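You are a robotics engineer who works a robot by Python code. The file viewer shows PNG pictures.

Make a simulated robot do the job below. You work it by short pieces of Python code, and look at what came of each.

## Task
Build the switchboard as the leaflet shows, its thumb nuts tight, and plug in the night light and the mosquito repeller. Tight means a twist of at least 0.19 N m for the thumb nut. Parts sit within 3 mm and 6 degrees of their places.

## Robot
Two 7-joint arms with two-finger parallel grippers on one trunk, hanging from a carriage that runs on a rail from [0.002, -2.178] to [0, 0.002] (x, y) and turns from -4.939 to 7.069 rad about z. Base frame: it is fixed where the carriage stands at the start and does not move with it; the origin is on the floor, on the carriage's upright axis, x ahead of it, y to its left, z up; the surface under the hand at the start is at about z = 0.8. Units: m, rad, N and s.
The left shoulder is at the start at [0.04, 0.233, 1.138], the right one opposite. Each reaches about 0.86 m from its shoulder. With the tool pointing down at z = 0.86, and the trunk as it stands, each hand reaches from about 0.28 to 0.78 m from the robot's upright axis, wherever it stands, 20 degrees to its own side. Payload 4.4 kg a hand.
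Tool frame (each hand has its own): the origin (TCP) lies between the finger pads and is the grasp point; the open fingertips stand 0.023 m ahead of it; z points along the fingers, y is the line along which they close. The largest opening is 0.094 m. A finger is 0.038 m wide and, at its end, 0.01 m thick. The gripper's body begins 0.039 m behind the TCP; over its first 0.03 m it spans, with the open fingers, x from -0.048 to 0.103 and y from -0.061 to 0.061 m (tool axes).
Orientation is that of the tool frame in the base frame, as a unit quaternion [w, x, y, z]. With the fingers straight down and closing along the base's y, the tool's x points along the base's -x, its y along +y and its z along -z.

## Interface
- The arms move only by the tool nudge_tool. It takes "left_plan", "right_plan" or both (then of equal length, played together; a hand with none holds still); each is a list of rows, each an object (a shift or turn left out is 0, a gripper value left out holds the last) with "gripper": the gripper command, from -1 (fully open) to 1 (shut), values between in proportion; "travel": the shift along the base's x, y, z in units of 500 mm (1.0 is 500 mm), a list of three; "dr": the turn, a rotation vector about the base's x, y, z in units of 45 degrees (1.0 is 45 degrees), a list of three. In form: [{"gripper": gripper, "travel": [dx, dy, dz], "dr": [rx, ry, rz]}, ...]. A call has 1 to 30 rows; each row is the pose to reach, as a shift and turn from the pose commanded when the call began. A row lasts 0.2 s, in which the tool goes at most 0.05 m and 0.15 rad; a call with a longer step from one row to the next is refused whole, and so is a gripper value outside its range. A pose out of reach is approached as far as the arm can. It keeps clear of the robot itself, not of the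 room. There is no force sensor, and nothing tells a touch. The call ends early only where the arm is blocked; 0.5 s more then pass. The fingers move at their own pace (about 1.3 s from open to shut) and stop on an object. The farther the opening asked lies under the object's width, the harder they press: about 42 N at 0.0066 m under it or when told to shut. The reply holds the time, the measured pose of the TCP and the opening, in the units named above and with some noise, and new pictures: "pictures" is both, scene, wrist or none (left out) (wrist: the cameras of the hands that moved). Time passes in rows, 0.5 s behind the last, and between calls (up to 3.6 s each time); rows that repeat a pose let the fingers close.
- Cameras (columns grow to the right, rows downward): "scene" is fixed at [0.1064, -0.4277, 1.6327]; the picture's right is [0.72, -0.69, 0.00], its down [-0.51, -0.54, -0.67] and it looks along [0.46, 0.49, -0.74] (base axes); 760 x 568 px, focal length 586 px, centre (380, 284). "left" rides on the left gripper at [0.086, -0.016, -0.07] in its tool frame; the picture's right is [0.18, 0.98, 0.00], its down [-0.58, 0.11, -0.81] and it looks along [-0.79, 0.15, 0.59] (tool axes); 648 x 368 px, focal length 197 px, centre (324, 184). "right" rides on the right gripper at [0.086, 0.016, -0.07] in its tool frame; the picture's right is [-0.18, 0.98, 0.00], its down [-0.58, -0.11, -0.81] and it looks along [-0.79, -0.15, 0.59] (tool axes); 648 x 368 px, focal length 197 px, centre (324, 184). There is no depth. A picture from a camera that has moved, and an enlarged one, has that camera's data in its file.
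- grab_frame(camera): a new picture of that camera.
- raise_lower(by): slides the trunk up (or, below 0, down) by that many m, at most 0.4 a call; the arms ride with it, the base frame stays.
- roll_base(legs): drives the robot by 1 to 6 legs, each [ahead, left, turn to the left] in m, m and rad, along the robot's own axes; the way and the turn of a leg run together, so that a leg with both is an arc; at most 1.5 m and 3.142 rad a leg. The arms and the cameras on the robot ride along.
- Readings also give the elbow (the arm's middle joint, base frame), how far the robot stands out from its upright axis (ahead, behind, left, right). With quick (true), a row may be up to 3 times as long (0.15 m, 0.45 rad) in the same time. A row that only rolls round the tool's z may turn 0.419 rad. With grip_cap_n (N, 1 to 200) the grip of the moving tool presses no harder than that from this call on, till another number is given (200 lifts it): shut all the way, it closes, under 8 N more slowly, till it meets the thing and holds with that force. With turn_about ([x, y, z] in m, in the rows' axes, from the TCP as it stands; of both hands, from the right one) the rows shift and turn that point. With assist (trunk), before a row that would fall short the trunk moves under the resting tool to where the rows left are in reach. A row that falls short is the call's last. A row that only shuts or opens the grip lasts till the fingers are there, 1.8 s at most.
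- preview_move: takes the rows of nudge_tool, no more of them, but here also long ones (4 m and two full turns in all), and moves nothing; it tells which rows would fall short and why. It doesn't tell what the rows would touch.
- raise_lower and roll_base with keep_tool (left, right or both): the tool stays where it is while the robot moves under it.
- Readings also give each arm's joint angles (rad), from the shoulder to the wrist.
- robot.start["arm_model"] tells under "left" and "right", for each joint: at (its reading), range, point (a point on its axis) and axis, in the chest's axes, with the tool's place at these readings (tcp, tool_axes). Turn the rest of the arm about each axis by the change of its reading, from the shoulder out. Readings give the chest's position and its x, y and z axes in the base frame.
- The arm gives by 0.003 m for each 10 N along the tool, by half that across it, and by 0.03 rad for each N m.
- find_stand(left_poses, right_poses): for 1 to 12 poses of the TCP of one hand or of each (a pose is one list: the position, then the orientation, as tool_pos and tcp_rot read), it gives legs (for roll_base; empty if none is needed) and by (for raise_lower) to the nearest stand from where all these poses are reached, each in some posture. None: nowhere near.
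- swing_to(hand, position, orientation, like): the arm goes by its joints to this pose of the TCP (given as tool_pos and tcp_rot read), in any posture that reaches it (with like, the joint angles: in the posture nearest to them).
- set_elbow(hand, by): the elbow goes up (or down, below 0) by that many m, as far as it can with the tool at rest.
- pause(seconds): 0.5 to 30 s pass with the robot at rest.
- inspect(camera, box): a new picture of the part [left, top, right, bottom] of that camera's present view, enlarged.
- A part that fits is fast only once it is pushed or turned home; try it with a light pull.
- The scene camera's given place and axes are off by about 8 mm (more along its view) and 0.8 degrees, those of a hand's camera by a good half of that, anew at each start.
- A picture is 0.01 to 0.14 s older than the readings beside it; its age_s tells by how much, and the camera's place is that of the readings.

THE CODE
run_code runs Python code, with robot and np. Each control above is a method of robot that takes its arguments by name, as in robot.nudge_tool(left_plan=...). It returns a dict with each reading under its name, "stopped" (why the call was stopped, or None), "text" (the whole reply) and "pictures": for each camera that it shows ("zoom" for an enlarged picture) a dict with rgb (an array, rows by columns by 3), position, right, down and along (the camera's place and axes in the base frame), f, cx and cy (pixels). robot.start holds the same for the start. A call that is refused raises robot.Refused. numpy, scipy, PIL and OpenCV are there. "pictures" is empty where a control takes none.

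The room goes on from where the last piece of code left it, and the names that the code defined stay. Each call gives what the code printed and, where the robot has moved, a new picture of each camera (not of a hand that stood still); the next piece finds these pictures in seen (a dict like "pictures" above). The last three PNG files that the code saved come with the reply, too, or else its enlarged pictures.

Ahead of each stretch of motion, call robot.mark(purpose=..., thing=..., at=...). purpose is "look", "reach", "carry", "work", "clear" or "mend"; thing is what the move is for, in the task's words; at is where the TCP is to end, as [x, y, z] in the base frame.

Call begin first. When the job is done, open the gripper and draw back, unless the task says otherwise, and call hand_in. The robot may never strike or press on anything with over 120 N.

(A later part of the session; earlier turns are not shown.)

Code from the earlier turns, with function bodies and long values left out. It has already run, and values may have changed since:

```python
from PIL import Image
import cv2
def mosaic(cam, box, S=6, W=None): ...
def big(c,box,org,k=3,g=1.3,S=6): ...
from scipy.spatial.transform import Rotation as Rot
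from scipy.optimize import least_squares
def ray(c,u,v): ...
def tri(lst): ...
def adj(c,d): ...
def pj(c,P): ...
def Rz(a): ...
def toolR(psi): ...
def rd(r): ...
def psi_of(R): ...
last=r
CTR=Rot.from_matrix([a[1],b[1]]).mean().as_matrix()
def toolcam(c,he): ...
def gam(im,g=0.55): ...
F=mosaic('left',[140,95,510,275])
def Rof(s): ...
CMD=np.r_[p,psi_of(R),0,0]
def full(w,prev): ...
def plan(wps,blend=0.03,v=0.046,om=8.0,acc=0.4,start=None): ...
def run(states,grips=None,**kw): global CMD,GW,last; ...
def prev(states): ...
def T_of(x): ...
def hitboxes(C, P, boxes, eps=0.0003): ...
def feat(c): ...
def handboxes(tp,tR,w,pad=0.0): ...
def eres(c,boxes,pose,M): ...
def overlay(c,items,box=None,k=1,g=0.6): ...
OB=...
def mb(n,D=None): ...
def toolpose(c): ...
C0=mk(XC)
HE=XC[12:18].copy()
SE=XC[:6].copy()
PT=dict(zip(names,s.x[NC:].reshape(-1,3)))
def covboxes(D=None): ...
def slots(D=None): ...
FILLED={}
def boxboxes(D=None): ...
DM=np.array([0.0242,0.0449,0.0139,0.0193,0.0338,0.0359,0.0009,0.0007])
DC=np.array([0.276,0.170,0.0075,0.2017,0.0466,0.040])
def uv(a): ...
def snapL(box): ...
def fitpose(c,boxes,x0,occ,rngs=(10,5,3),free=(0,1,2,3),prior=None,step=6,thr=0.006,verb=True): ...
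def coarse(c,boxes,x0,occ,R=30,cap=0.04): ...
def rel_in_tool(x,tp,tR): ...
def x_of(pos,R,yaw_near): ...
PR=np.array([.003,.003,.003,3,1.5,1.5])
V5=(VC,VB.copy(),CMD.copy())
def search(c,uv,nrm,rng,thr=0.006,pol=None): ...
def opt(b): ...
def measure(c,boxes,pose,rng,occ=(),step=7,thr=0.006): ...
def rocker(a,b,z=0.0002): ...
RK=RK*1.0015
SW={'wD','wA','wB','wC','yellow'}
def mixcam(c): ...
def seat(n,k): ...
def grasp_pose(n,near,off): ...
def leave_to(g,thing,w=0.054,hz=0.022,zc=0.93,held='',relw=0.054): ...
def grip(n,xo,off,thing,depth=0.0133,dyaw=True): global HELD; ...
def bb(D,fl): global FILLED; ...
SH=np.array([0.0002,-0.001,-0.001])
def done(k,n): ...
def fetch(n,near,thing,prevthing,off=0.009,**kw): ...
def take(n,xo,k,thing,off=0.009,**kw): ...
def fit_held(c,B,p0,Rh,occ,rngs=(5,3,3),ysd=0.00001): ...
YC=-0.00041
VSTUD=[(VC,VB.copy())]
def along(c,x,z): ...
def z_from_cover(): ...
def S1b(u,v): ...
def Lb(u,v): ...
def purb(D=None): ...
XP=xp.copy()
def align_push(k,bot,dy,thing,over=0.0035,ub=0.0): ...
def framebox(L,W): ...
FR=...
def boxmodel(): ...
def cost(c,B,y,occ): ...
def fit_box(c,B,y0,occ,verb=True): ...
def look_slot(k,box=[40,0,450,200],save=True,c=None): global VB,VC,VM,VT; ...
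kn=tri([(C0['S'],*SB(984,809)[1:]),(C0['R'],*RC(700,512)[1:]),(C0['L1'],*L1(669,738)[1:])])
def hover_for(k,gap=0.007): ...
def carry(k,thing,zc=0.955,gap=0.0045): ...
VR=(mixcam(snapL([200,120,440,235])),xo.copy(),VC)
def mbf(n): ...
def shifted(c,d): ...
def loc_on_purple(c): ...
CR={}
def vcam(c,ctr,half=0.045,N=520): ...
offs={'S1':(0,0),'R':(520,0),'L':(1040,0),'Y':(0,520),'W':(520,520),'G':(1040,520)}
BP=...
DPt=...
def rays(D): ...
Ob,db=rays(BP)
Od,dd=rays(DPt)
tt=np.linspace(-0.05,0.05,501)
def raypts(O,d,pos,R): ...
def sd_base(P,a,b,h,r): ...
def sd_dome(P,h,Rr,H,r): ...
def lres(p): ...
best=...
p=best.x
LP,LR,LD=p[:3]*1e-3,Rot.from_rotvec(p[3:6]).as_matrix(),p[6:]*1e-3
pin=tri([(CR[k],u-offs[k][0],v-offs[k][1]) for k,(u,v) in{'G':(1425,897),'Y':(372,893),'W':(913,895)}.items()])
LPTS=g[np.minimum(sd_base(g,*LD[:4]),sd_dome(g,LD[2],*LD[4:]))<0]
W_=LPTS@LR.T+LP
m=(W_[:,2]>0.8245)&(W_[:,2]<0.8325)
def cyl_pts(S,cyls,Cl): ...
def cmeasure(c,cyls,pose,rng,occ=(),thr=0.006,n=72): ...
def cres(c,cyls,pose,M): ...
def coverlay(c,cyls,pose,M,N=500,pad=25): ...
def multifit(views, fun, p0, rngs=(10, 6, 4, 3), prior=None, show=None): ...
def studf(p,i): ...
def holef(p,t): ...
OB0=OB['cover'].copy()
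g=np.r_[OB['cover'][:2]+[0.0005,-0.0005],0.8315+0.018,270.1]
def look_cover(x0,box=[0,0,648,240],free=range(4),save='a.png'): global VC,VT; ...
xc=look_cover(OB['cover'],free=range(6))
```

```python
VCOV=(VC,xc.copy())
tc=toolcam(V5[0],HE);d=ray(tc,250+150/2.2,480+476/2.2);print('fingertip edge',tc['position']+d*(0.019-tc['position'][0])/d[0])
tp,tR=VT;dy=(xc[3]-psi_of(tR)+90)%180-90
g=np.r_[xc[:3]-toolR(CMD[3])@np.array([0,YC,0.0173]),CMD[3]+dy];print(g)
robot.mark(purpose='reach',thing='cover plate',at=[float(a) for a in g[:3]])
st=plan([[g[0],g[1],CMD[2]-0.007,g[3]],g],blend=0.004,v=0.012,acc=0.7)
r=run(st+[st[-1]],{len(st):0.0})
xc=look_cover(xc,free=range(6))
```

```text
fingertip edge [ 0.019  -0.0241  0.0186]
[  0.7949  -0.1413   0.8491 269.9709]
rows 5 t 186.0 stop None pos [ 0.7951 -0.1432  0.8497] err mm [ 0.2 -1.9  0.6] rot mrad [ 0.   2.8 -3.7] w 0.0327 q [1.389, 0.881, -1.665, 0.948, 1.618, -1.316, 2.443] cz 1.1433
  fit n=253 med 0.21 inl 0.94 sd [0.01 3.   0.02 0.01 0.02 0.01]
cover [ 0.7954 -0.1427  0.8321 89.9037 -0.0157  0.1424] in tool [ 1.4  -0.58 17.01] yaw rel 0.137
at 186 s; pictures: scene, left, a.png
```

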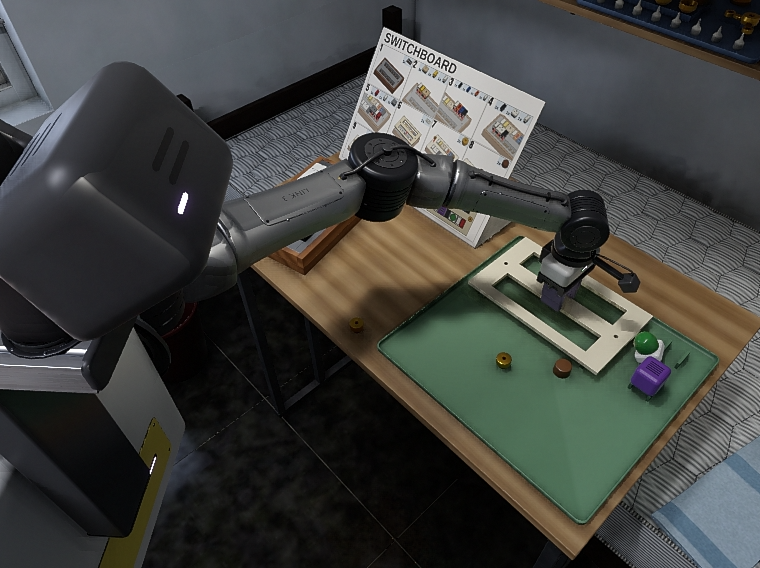

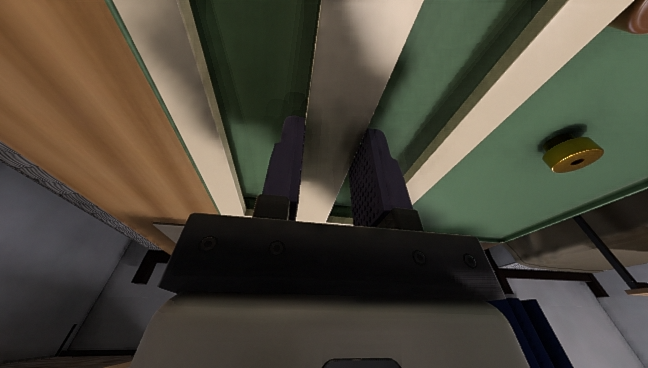

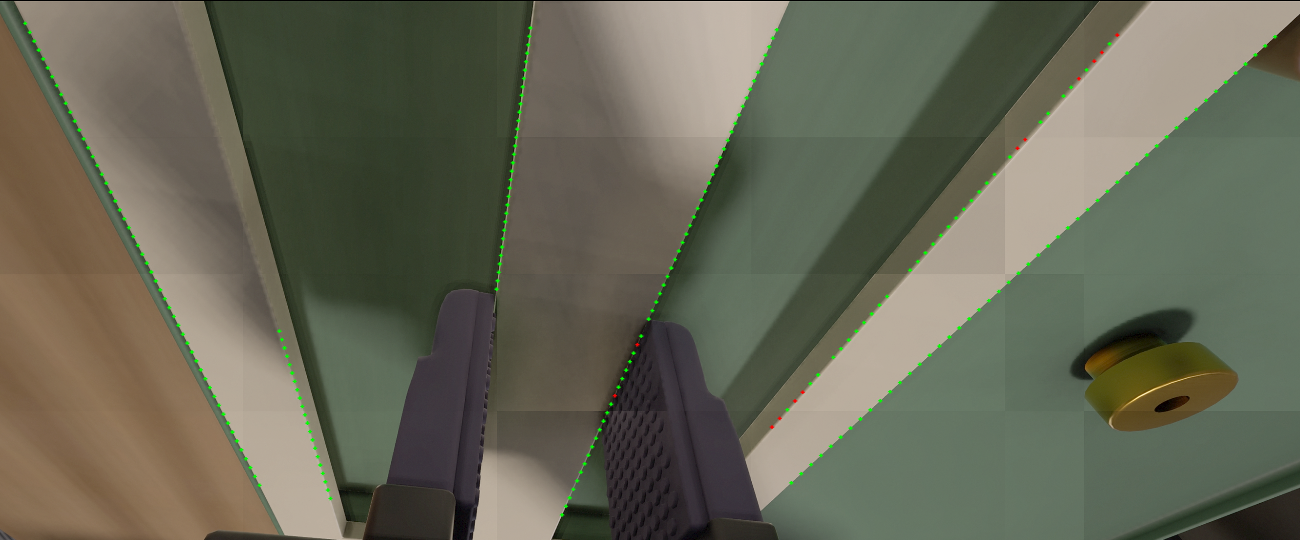

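```python
def cut(c,u,v,h=60,k=4,g=0.4):
    im=gam(c['rgb'][max(0,v-h):v+h,u-h:u+h],g);im=np.pad(im,((2*h-im.shape[0],0),(0,0),(0,0)));return cv2.resize(im,None,fx=k,fy=k,interpolation=cv2.INTER_CUBIC)
Image.fromarray(np.vstack([np.hstack([cut(F,620,90),cut(F,1672,260),cut(F,1505,487)]),np.hstack([cut(VR[0],515,70),cut(VR[0],1117,78),cut(VR[0],985,312)])])).save('a.png')
Image.fromarray(gam(big(VC,[265,100,415,200],(0,0),k=1.6,g=1),0.42)).save('b.png')
c=adj(mosaic('scene',[530,270,590,320]),SE);Image.fromarray(gam(cv2.resize(c['rgb'],None,fx=3,fy=3,interpolation=cv2.INTER_CUBIC),0.55)).save('c.png');VSC=c
```

```text
at 186 s; pictures: a.png, b.png, c.png
```

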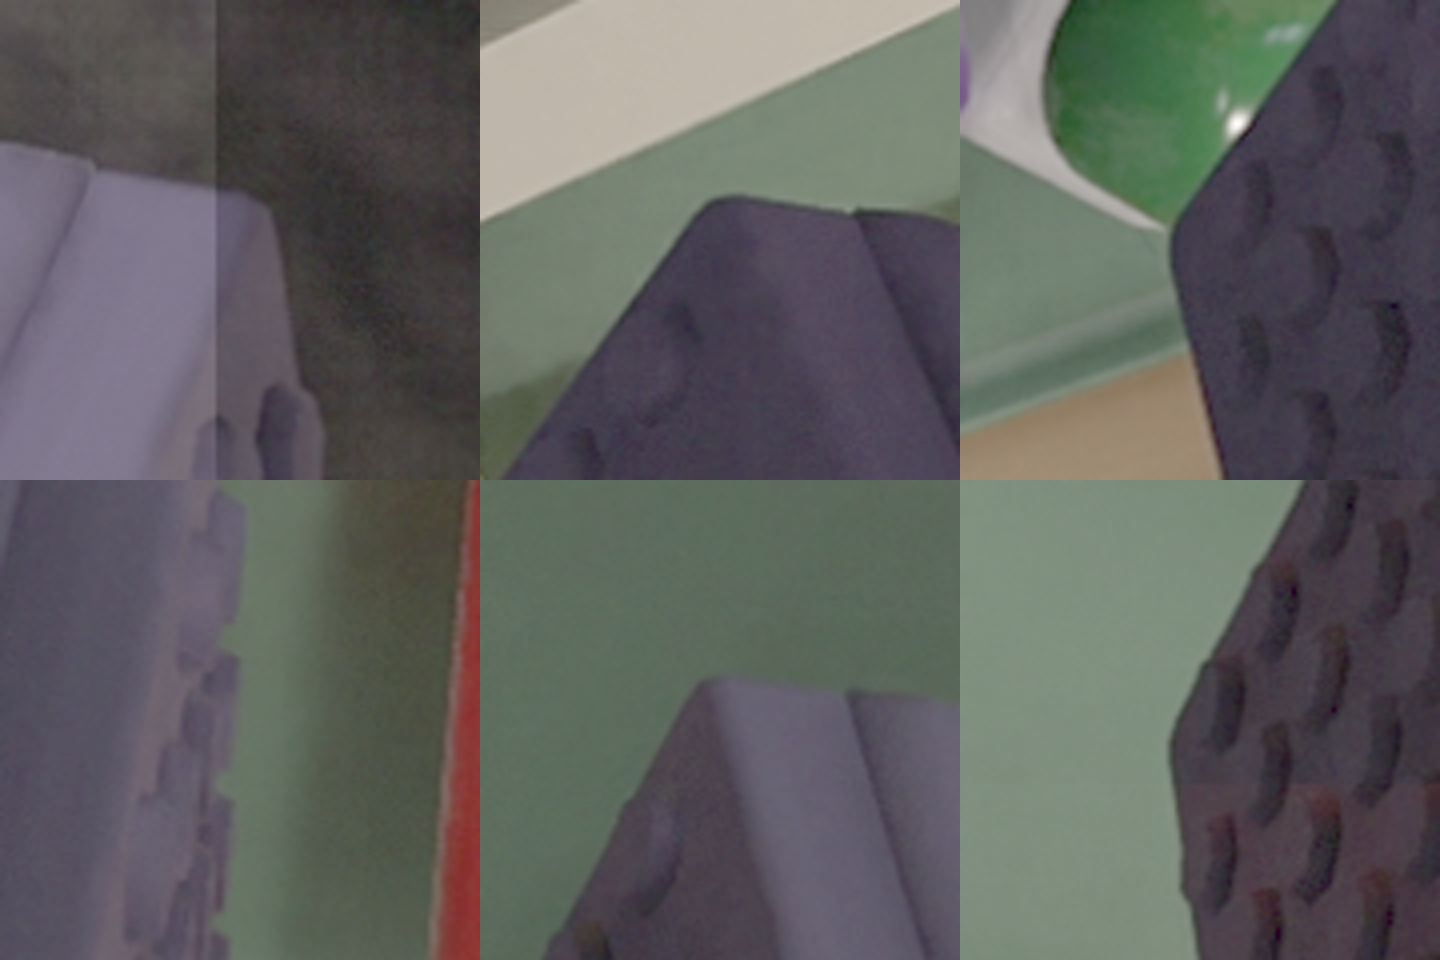

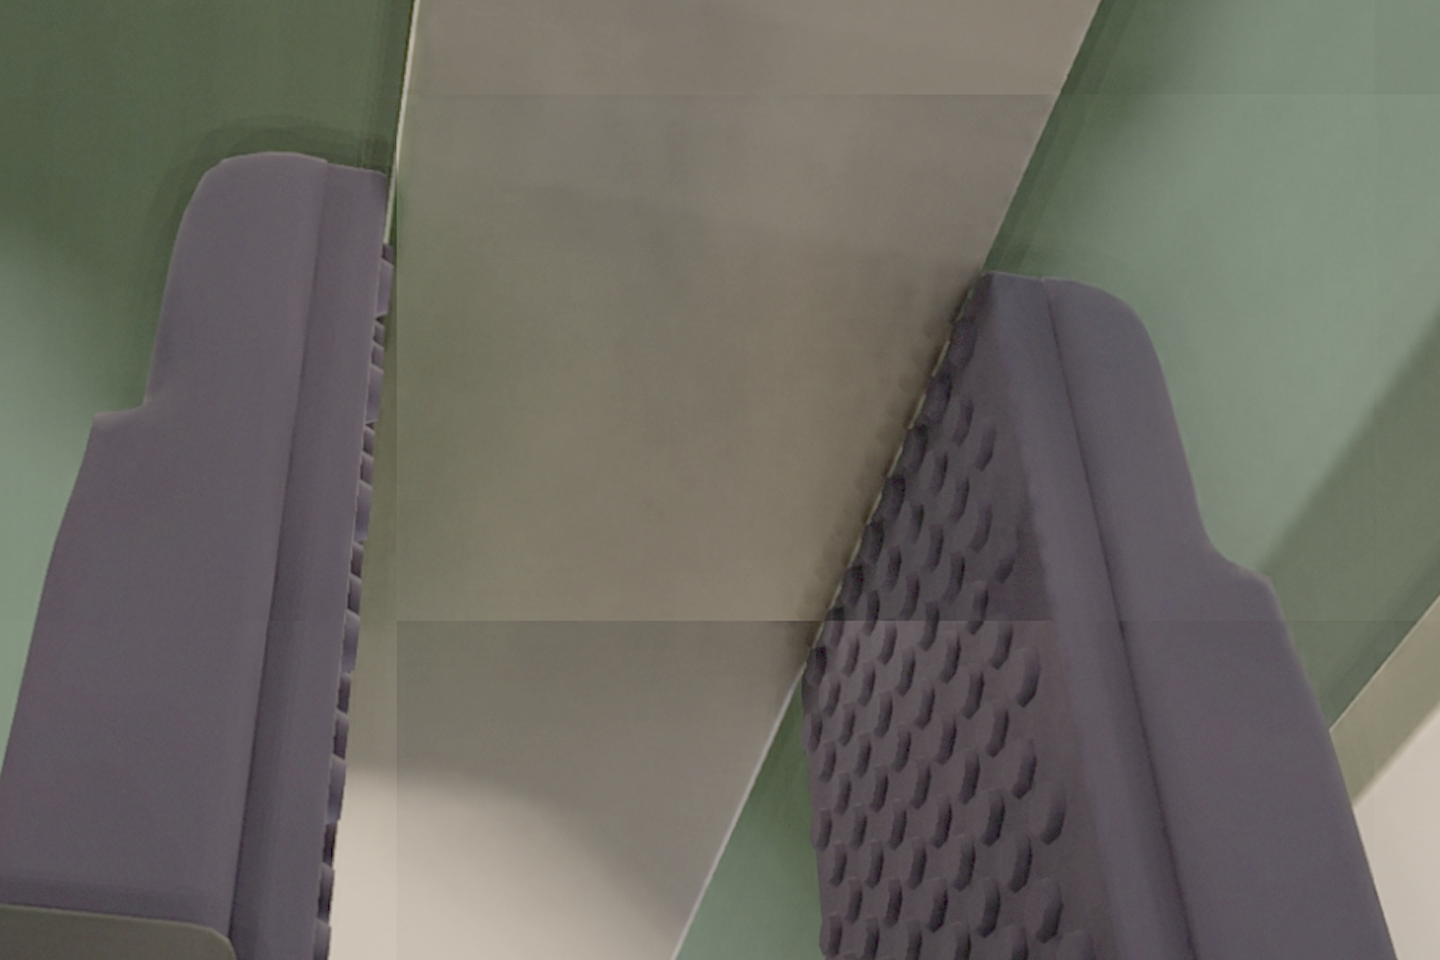

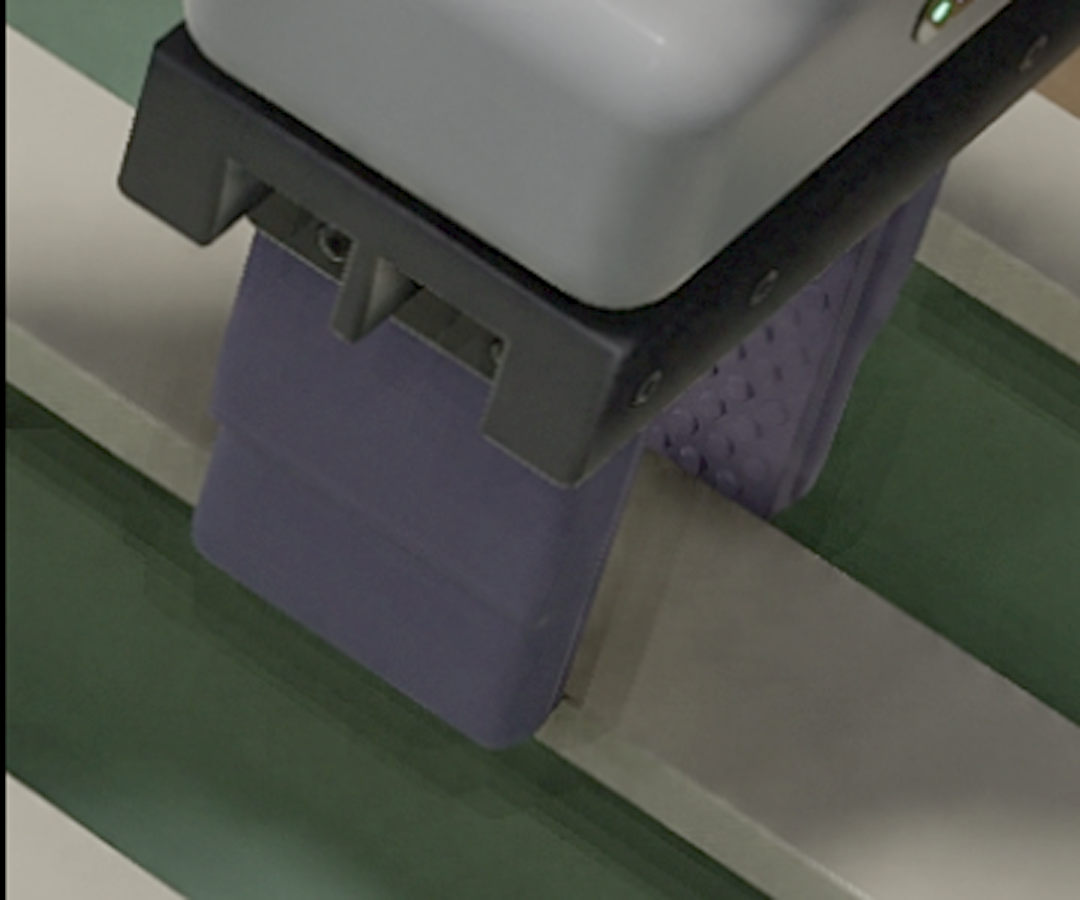

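```python
tF=toolcam(F,HE);tV=toolcam(VR[0],HE);sh=(0.0939-0.0536)/2
def mir(c,u,v):
    d=dict(c);d['position']=c['position']*[1,-1,1]+[0,2*YC,0];r=ray(c,u,v)*[1,-1,1];return d['position'],r
def tri2(L):
    A=np.zeros((3,3));b=np.zeros(3)
    for o,d in L: Q=np.eye(3)-np.outer(d,d);A+=Q;b+=Q@o
    return np.linalg.solve(A,b)
near=[(tF['position'],ray(tF,1670,248.8)),(tV['position']+[0,sh,0],ray(tV,1112.5,67.3)),mir(tF,627,79.3)]
print('near',tri2(near[:2])*1e3,tri2([near[0],near[2]])*1e3,tri2(near)*1e3)
far=[(tF['position'],ray(tF,1497,486.3)),(tV['position']+[0,sh,0],ray(tV,977,315.8))]
print('far',tri2(far)*1e3);yy=tri2(near)[1];o,d=far[0];print('far at same y',(o+d*(yy-o[1])/d[1])*1e3, tF['position'])
```

```text
near [19.2278 47.4777 18.1945] [19.2064 47.5238 18.2723] [19.1913 47.5195 18.2627]
far [-17.4581  47.3084  17.9312]
far at same y [-17.782   47.5195  18.2081] [ 0.083  -0.0192 -0.071 ]
at 186 s; pictures: none, as the robot has not moved
```

```python
DZ=0.0045;DX=-0.0008
HE=HE.copy();HE[:3]+=CTR.T@np.array([DX,0,DZ])
SE=SE.copy();SE[2]-=DZ
for n in OB: OB[n][2]-=DZ
OB['box'][:2]+=DX*uv(193.5)[:2]
XP[2]-=DZ;LP=LP-[0,0,DZ];kn[2]-=DZ
for n in PT: PT[n]=PT[n]-[0,0,DZ]
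for k in C0: C0[k]=shifted(C0[k],np.array([0,0,-DZ]))
for k in CR: CR[k]=shifted(CR[k],np.array([0,0,-DZ]))
xc[2]-=DZ
robot.mark(purpose='mend',thing='cover plate',at=[float(CMD[0]),float(CMD[1]),float(CMD[2]-0.004)])
lo=CMD+[0,0,-0.0042,0,0,0]
r=run([CMD.copy(),(CMD+lo)/2,lo,lo],{0:0.039,3:0.0})
xc=look_cover(xc,free=(0,2,3,4,5))
Image.fromarray(gam(big(VC,[265,100,415,200],(0,0),k=1.3,g=1),0.42)).save('b.png')
```

```text
rows 4 t 188.0 stop None pos [ 0.7948 -0.1419  0.8455] err mm [-0.1 -0.6  0.6] rot mrad [ 0.   2.8 -3.7] w 0.0327 q [1.382, 0.88, -1.665, 0.942, 1.616, -1.309, 2.442] cz 1.1433
  fit n=263 med 0.24 inl 0.92 sd [0.01 0.01 0.01 0.02 0.01]
cover [ 0.7954 -0.1411  0.8274 89.9205 -0.0674  0.0982] in tool [-0.21 -0.54 17.48] yaw rel 0.146
at 188 s; pictures: scene, left, a.png, b.png
```

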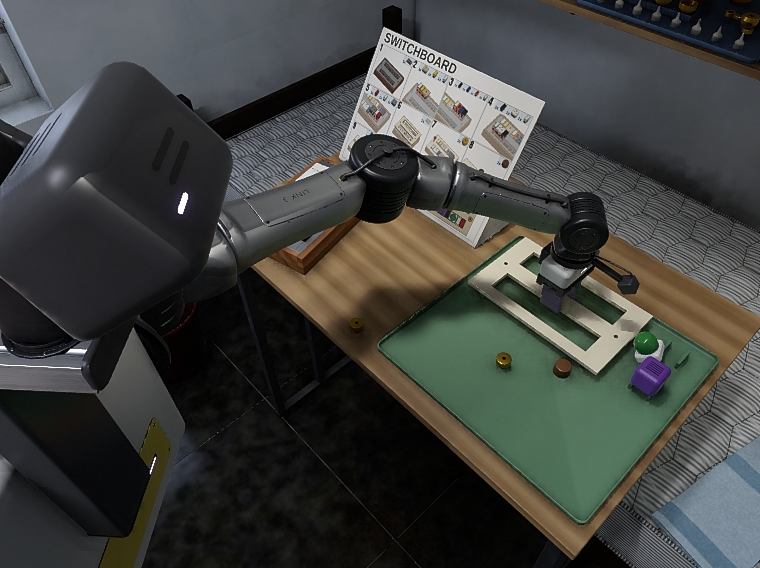

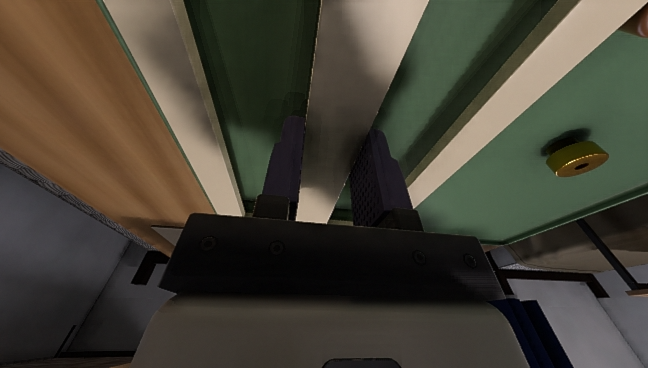

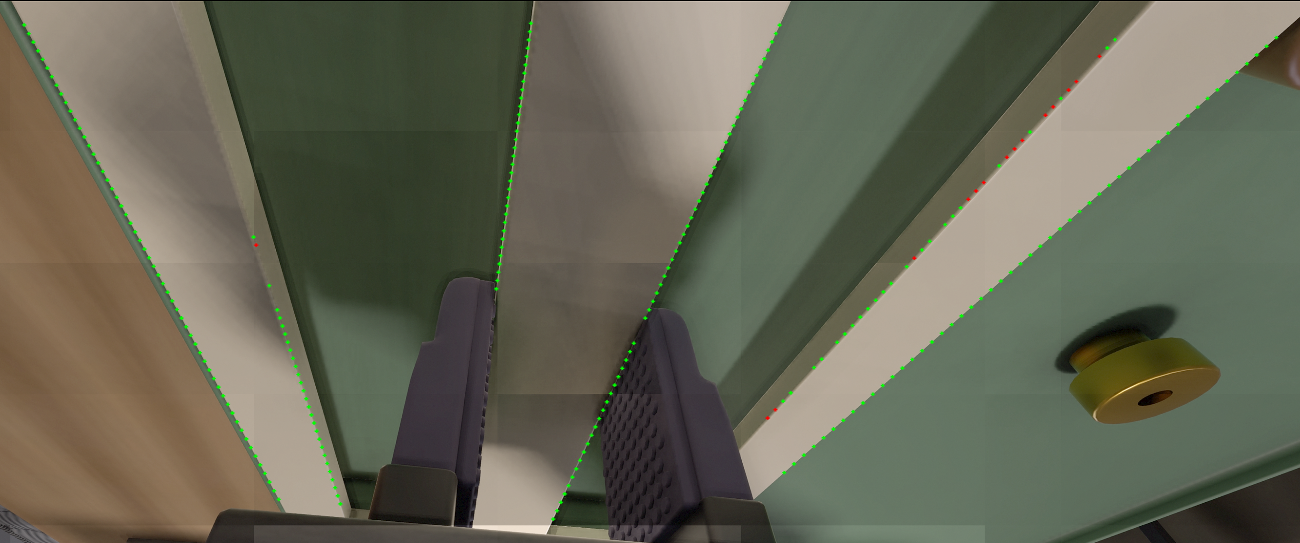

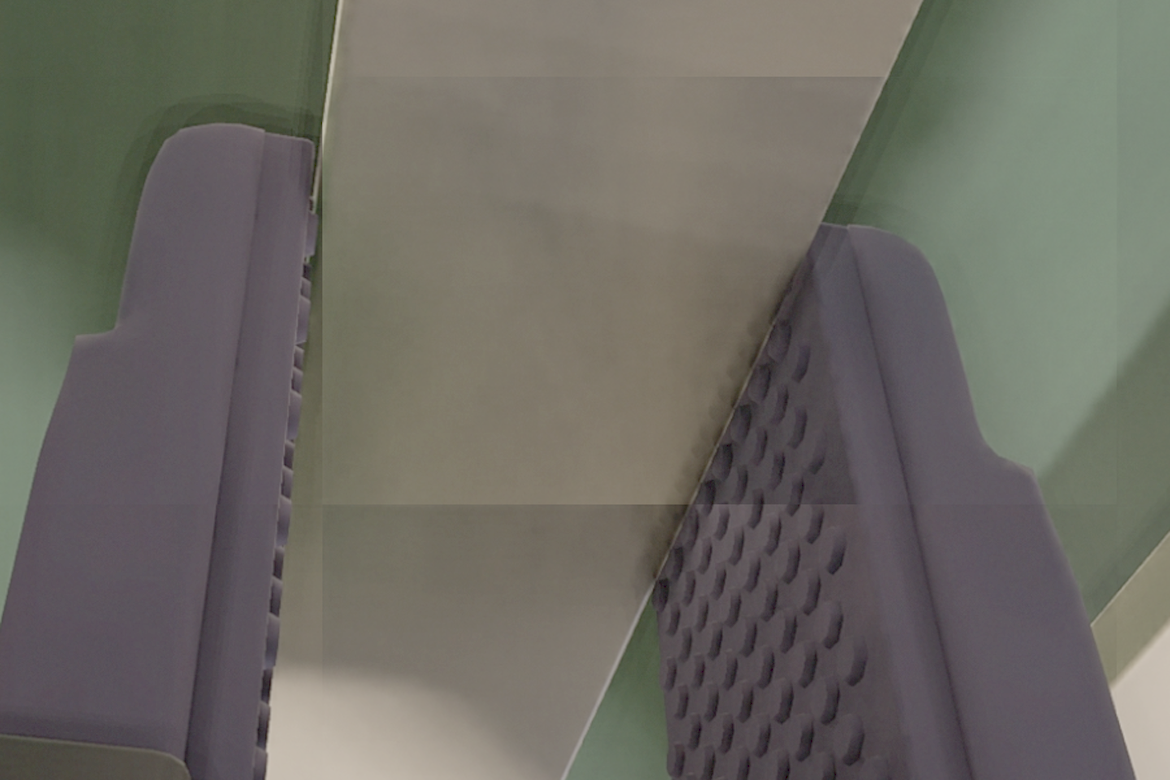

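```python
tp,tR=VT;CP,CRl=rel_in_tool(xc,tp,tR);CP[0]=0.0
dyc=(xc[3]-psi_of(tR)+90)%180-90
psi=OB['box'][3]-dyc;h=np.r_[OB['box'][:3]+[0,0,0.018+0.004+0.0078]-toolR(psi)@CP,psi];print(h)
zc=0.92
wps=[[CMD[0],CMD[1]+0.004,zc,CMD[3]],[0.665,-0.04,zc,255],[h[0],h[1],zc,h[3]],h+[0,0,0.008,0]]
st=plan(wps,blend=[0.02,0.1,0.008],v=0.036,om=6,acc=0.3)+[full(h+[0,0,0.003,0],CMD),full(h,CMD)]
e=np.linspace(-1,1,30);per=np.array([[a*0.138,b*0.085,0.0253] for a in e for b in(-1,1)]+[[a*0.138,b*0.085,0.0253] for b in e for a in(-1,1)])
mn=1;mn2=1;S_=np.vstack([CMD]+st)
for a,b in zip(S_[:-1],S_[1:]):
    for t in np.linspace(0,1,5):
        s_=a+(b-a)*t;P=per@Rof(s_).T+s_[:3]
        dx=0.803+0.58*(P[:,2]-0.80)-P[:,0];dy_=np.maximum(0,np.maximum(0.058-P[:,1],P[:,1]-0.487));mn=min(mn,np.hypot(np.maximum(dx,0)*0.866,dy_).min())
        W2=LPTS[::20]@LR.T+LP;mn2=min(mn2,np.linalg.norm(P[:,None]-W2[None],axis=2).min())
print(len(st),'leaflet clearance',mn,'light',mn2);prev(st)
assert mn>0.025
robot.mark(purpose='carry',thing='cover plate',at=[float(h[0]),float(h[1]),0.885])
r=run(st)
```

```text
[  0.6279   0.3504   0.8943 193.3942]
23 leaflet clearance 0.03032312003087709 light 0.005885110707689748
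every row is in reach
rows 23 t 192.9 stop None pos [0.628  0.3509 0.8941] err mm [ 0.1  0.5 -0.2] rot mrad [-0.2  2.   0.8] w 0.0327 q [1.503, 2.119, -1.789, 1.684, 1.576, -1.295, 0.607] cz 1.1407
at 193 s; pictures: scene, left
```

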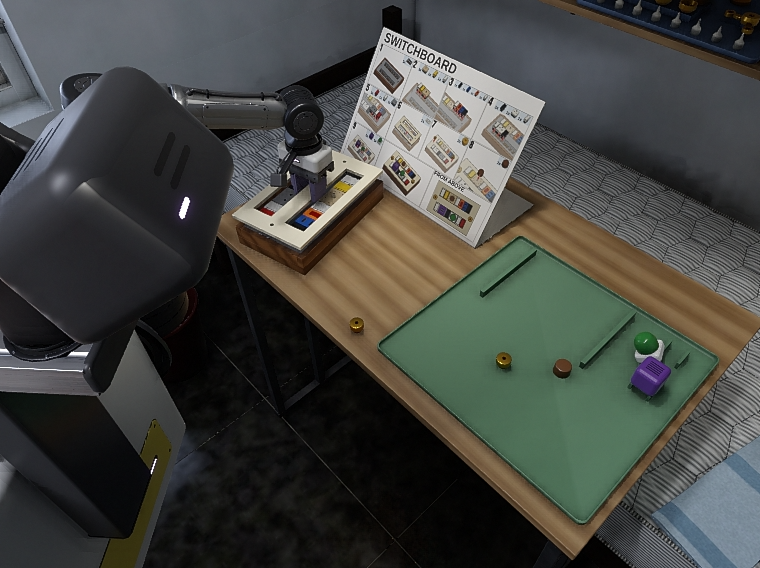

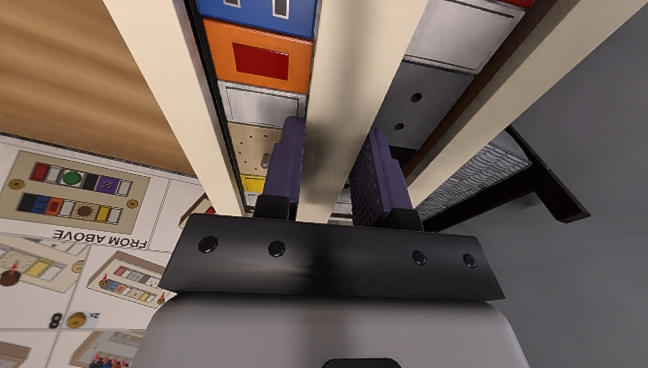

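```python
MO={'wD':(-0.1,0.5),'yellow':(0.1,0.2),'reg':(0.06,0.05),'wA':(0.1,0.04),'orange':(0,-0.5),'blue':(0.16,0.47),'b1':(0,0.1),'wB':(-0.1,-0.1),'ws':(-0.2,0.1),'b2':(-0.2,0),'gray':(-0.2,0.3),'wC':(0.1,-0.4),'red':(-0.3,0)}
def boardmodel():
    B=boxboxes()+[framebox(*FR)]
    for k,n in FILLED.items():
        u,v,w=slots()[k];o=np.array([u+MO[n][0]*1e-3,v+MO[n][1]*1e-3,DM[2]+0.0001])
        for b in ([mb(n)[0]]+([rocker(*RK)] if n in SW else [])): B.append((np.array(b[0])+o,np.array(b[1])+o,b[2],{**opt(b),'w':0.6}))
    return B
def cover_solid(x):
    pos,R=T_of(x);L,W,t,wl,ww,o=DC
    return [(pos,R,[-L/2,a,-t],[L/2,b,0]) for a,b in((-W/2,-o-ww/2),(-o+ww/2,o-ww/2),(o+ww/2,W/2))]+[(pos,R,[a,-W/2,-t],[b,W/2,0]) for a,b in((-L/2,-wl/2),(wl/2,L/2))]
def armocc(tp,tR): return [(tp,tR,[-0.05,-0.065,-0.25],[0.05,0.065,-0.035]),(tp,tR,[0.03,-0.045,-0.13],[0.115,0.015,-0.045])]
def look_both(xcov,save=True,snap=True):
    global VC,VS_,VT,VB
    if snap: VC=mixcam(snapL([60,0,648,225]));VS_=adj(mosaic('scene',[225,140,390,280]),SE);feat(VS_)
    tp,tR=toolpose(VC);VT=(tp,tR);ho=handboxes(tp,tR,last['left_width'],0.001);B=boardmodel();Cv=covboxes()
    xb=OB['box'].copy();xb[4:]=0;xv=np.array(xcov,float)
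    xb[:3]=coarse(VC,B,xb,ho+cover_solid(xv),R=14)[:3]
    so=handboxes(tp,tR,last['left_width'],0.003)+armocc(tp,tR)
    ds=np.r_[xb[:3]-coarse(VS_,B,xb,so+cover_solid(xv),R=16)[:3],0,0,0];dh=np.zeros(3);x00=xv.copy()
    for rng in(7,5,3,3):
        cs=adj(VS_,ds);ch=adj(VC,np.r_[0,0,0,dh])
        Ms=[measure(ch,B,T_of(xb),rng,ho+cover_solid(xv)),measure(ch,Cv,T_of(xv),rng,ho),measure(cs,B,T_of(xb),rng,so+cover_solid(xv),step=4),measure(cs,Cv,T_of(xv),rng,so,step=4)]
        def un(d): return xb+np.r_[d[:3]*1e-3,d[3],0,0],xv+np.r_[d[4:7]*1e-3,d[7:10]],ds+d[10:16]*1e-3,dh+d[16:19]*1e-3
        def f(d):
            b,v,s_,h_=un(d);cs=adj(VS_,s_);ch=adj(VC,np.r_[0,0,0,h_])
            r=np.concatenate([eres(c,m,T_of(x),M)*w for c,m,x,M,w in zip((ch,ch,cs,cs),(B,Cv,B,Cv),(b,v,b,v),Ms,(0.7,1,1,1))]);k=0.2*rng+0.1
            return np.r_[np.sign(r)*np.sqrt(np.log1p((r/k)**2))*k,s_[:3]/0.003,s_[3:]/0.001,h_/0.0003,(v[:3]-x00[:3])/0.002]
        s=least_squares(f,np.zeros(19));xb,xv,ds,dh=un(s.x)
    pb,Rb=T_of(xb);pv,Rv=T_of(xv);VB=xb
    rel=(pv-pb)@Rb;dy=(xv[3]-xb[3]+90)%180-90
    print('med',np.median(abs(s.fun)).round(2),'box',xb,'scene shift',ds*1e3);print('cover in tool',(pv-tp)@tR*1e3,'tilt',xv[4:])
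    print('cover off mm',rel*1e3,'yaw %.3f'%dy,'holes',[np.round(((pv+Rv@[sg*0.118,0,-DC[2]]-pb)@Rb-[np.sign((Rb.T@Rv)[0,0])*sg*0.118,0,0])*1e3,2) for sg in(-1,1)])
    if save:
        Image.fromarray(overlay(adj(VC,np.r_[0,0,0,dh]),[(B,T_of(xb),Ms[0]),(Cv,T_of(xv),Ms[1])],k=None)).save('a.png')
        Image.fromarray(overlay(adj(VS_,ds),[(B,T_of(xb),Ms[2]),(Cv,T_of(xv),Ms[3])],k=None)).save('b.png')
    return rel,dy,xv
def cover_guess():
    p,R=rd(last);return x_of(CMD[:3]+R@CP,R@CRl,OB['box'][3])
rel,dy,xv=look_both(cover_guess())
```

```text
med 0.34 box [  0.629    0.35     0.8475 193.5309   0.       0.    ] scene shift [ 3.6064 -3.1802  1.0854  0.7056  1.9208  0.5952]
cover in tool [-1.3581 -0.5834 17.55  ] tilt [-0.0905  0.2114]
cover off mm [-0.3092 -0.0797 29.2515] yaw 0.055 holes [array([-0.28,  0.04, 21.92]), array([-0.28, -0.19, 20.98])]
at 193 s; pictures: a.png, b.png
```

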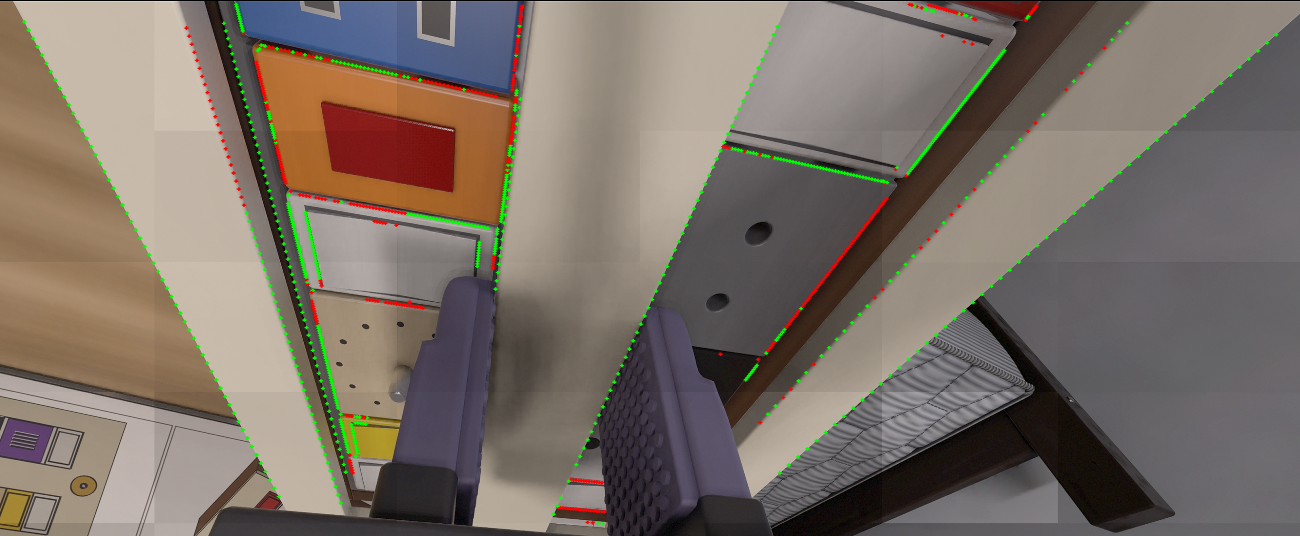

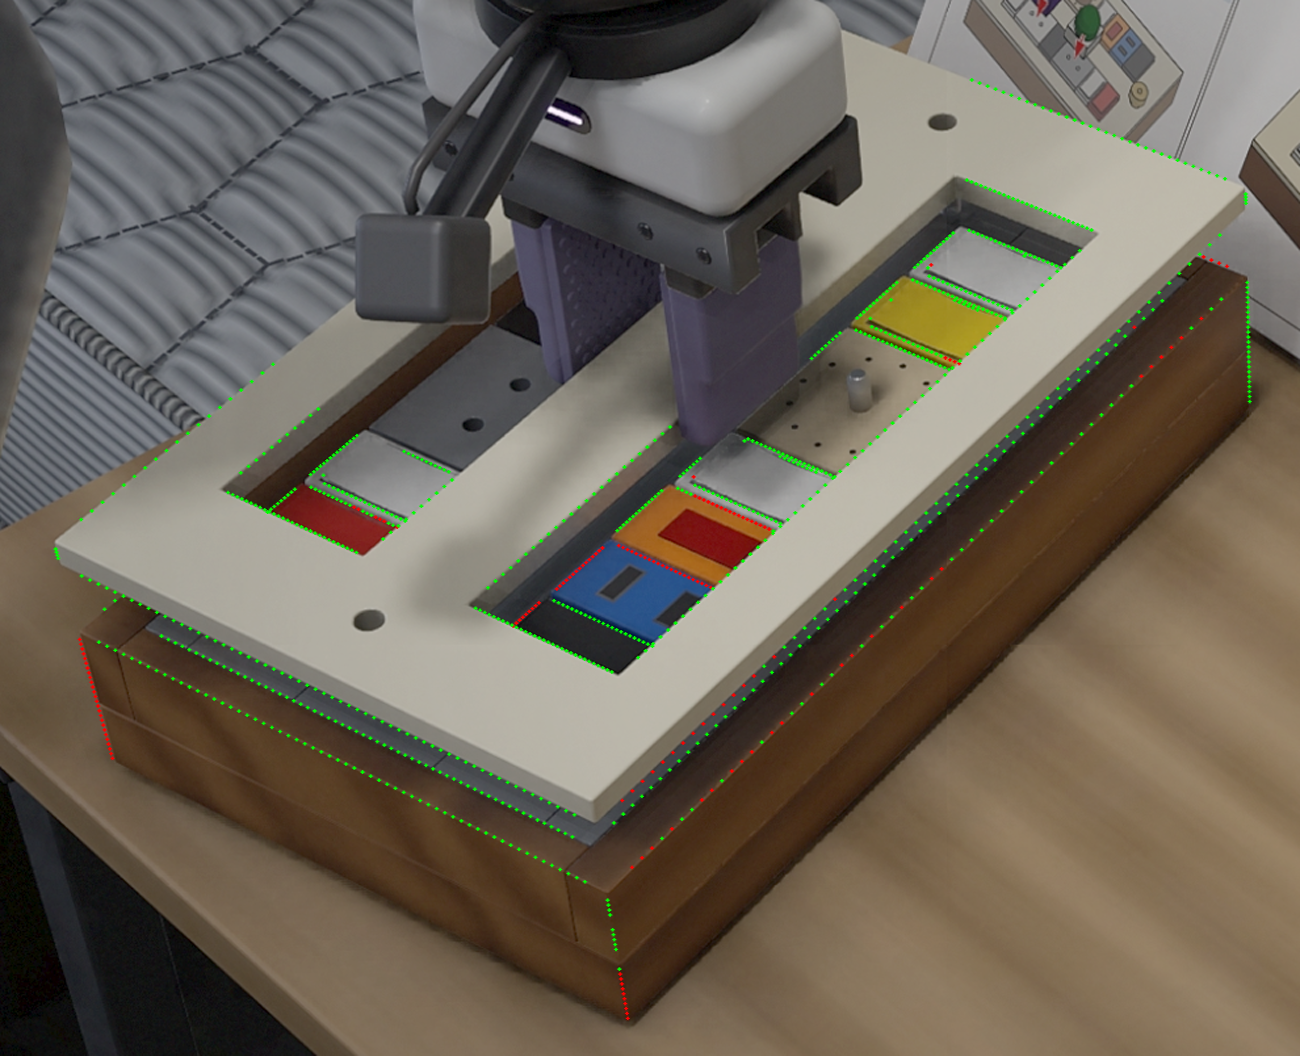

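```python
B=boardmodel();tp,tR=VT;ho=handboxes(tp,tR,0.0327,0.001)+cover_solid(xv)
for du in(-0.001,0,0.001):
  for dz in(-0.0006,0.0004):
    y=OB['box'].copy();y[4:]=[-0.08,0.05];y[:3]+=du*uv(193.5)+[0,0,dz]
    y,M=fitpose(VC,B,y,ho,rngs=(5,3,2),free=range(4),verb=False);print(du,dz,round(cost(VC,B,y,ho)),y[:4],((xv[:3]-y[:3])@Rz(y[3])*1e3)[1:])
# scene camera alone
so=handboxes(tp,tR,0.0327,0.003)+armocc(tp,tR);cs=adj(VS_,np.array([3.6,-3.18,1.09,0.7,1.92,0.6])*1e-3)
yb,_=fitpose(cs,B,VB,so+cover_solid(xv),rngs=(4,3,2),free=range(6),step=4);yv,_=fitpose(cs,covboxes(),xv,so,rngs=(4,3,2),free=range(6),step=4)
print('scene only',(yv[:3]-yb[:3])@T_of(yb)[1]*1e3,yv[3]-yb[3],yb[4:],yv[4:])
```

```text
-0.001 -0.0006 280 [  0.6285   0.3498   0.8471 193.3225] [-0.157  29.6583]
-0.001 0.0004 293 [  0.629    0.35     0.8474 193.4824] [-0.0771 29.3505]
0 -0.0006 284 [  0.6278   0.3497   0.8472 193.3241] [-0.1576 29.4947]
0 0.0004 432 [  0.628    0.3498   0.8474 193.5887] [-0.0311 29.3052]
0.001 -0.0006 254 [  0.6265   0.3494   0.8474 193.5097] [-0.0839 29.367 ]
0.001 0.0004 249 [  0.627    0.3496   0.8474 193.5196] [-0.0658 29.3288]
  fit n=692 med 0.39 inl 0.79 sd [0.19 0.29 0.28 0.04 0.07 0.04]
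  fit n=372 med 0.36 inl 0.89 sd [0.29 0.44 0.42 0.05 0.07 0.05]
scene only [-0.4559 -0.2367 29.2075] -179.83151757128562 [ 0.0509 -0.2693] [-0.0408  0.202 ]
at 193 s; pictures: none, as the robot has not moved
```

```python
OB['box'][:4]=[0.628,0.3498,0.8474,193.57];CP[0]=-0.0004
d=Rz(193.57)@np.array([0.00035,0.0001,0])
a=CMD.copy();a[:3]+=d+[0,0,-0.001];b=a.copy();b[2]=CMD[2]-0.0080
r=run([a]+plan([b],v=0.003,acc=1,start=a))
rel,dy,xv=look_both(cover_guess())
```

```text
rows 5 t 194.2 stop None pos [0.6276 0.3502 0.887 ] err mm [ 0.1 -0.   0.7] rot mrad [-0.2  2.   2.8] w 0.0327 q [1.504, 2.112, -1.813, 1.677, 1.574, -1.271, 0.607] cz 1.1407
med 0.32 box [  0.6276   0.3495   0.8482 193.6537   0.       0.    ] scene shift [ 0.7862 -5.7083  1.8563  1.103   0.564   1.4599]
cover in tool [ 0.0073 -0.5865 17.4421] tilt [-0.0696  0.0812]
cover off mm [-0.0533 -0.1443 20.6826] yaw -0.038 holes [array([-0.04, -0.22, 13.08]), array([-0.04, -0.06, 12.69])]
at 194 s; pictures: scene, left, a.png, b.png
```

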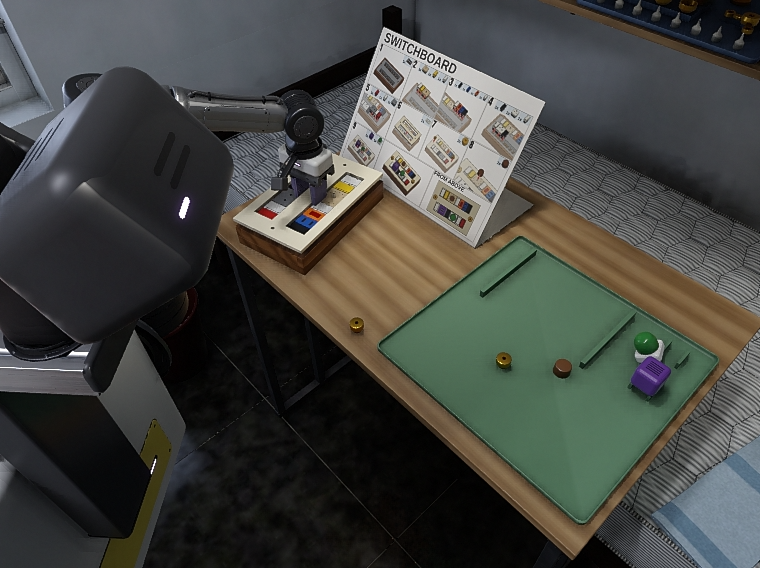

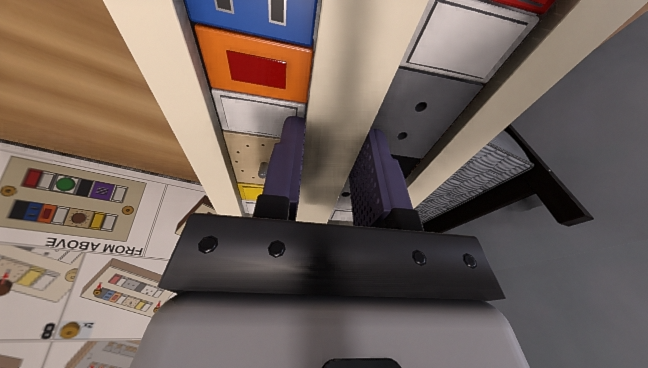

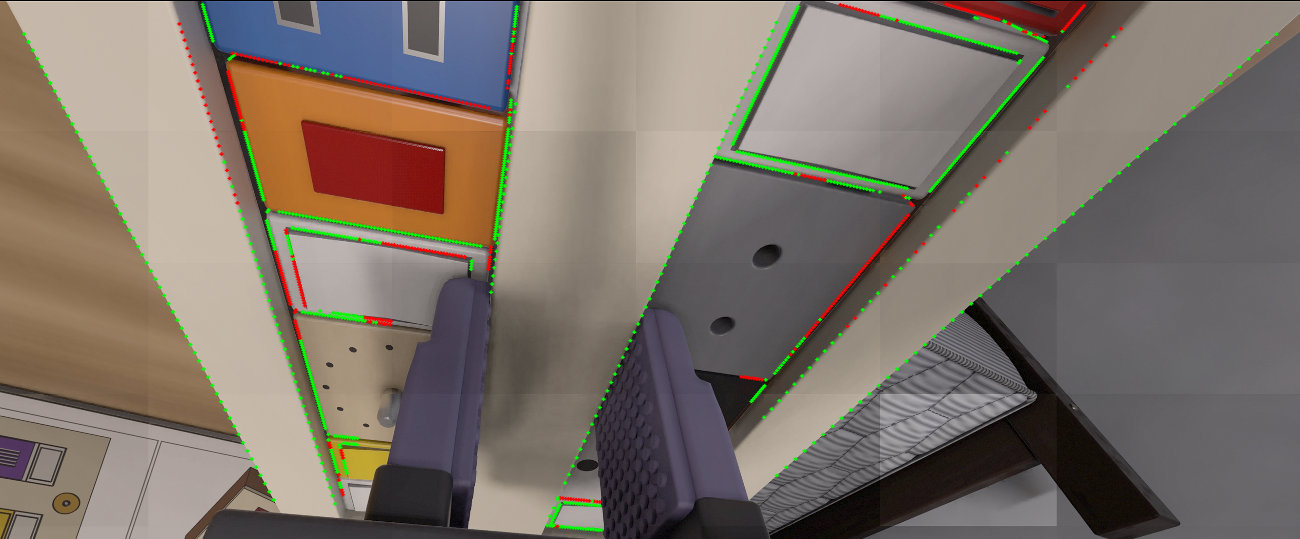

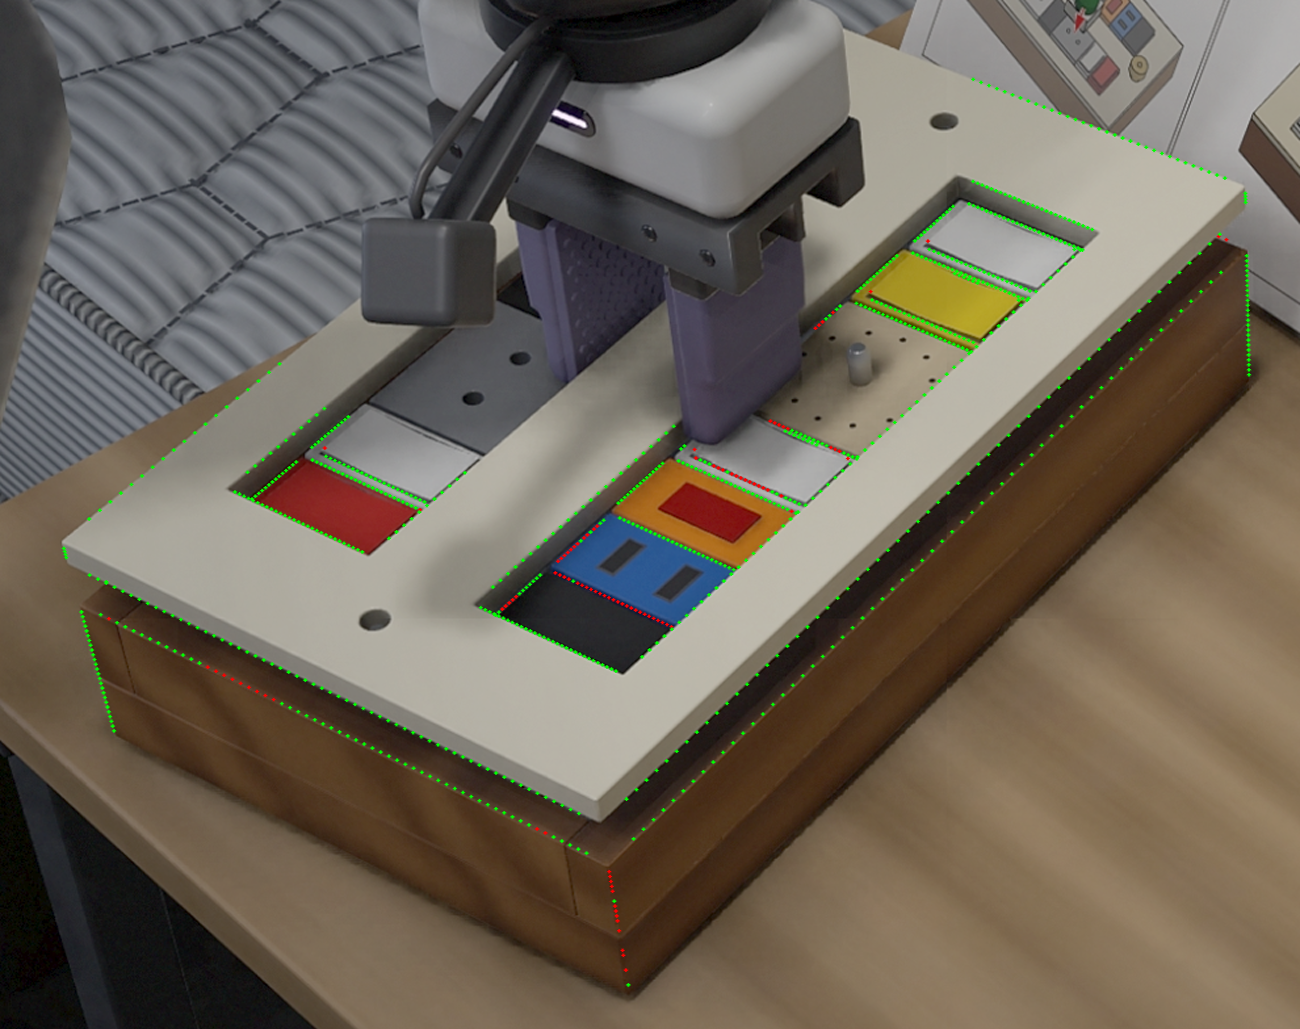

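```python
robot.mark(purpose='clear',thing='cover plate',at=[float(a) for a in CMD[:3]])
r=run([CMD.copy()],{0:0.038})
x0=np.r_[VB[:3]+[0,0,0.0078],VB[3],0,0]
rel,dy,xv=look_both(x0)
```

```text
rows 1 t 195.0 stop None pos [0.6283 0.3494 0.8869] err mm [ 0.8 -0.8  0.6] rot mrad [-0.2  2.   0.8] w 0.0376 q [1.504, 2.114, -1.81, 1.679, 1.574, -1.272, 0.609] cz 1.1408
med 0.29 box [  0.6276   0.3501   0.8474 193.6153   0.       0.    ] scene shift [ 1.0528 -5.0658  1.6108  1.114   1.2404  1.2987]
cover in tool [ 0.2042 -0.2165 31.2228] tilt [0.166  0.1017]
cover off mm [0.2366 0.0797 7.6614] yaw -0.296 holes [array([ 0.25,  0.66, -0.26]), array([ 0.24, -0.56, -0.01])]
at 195 s; pictures: scene, left, a.png, b.png
```

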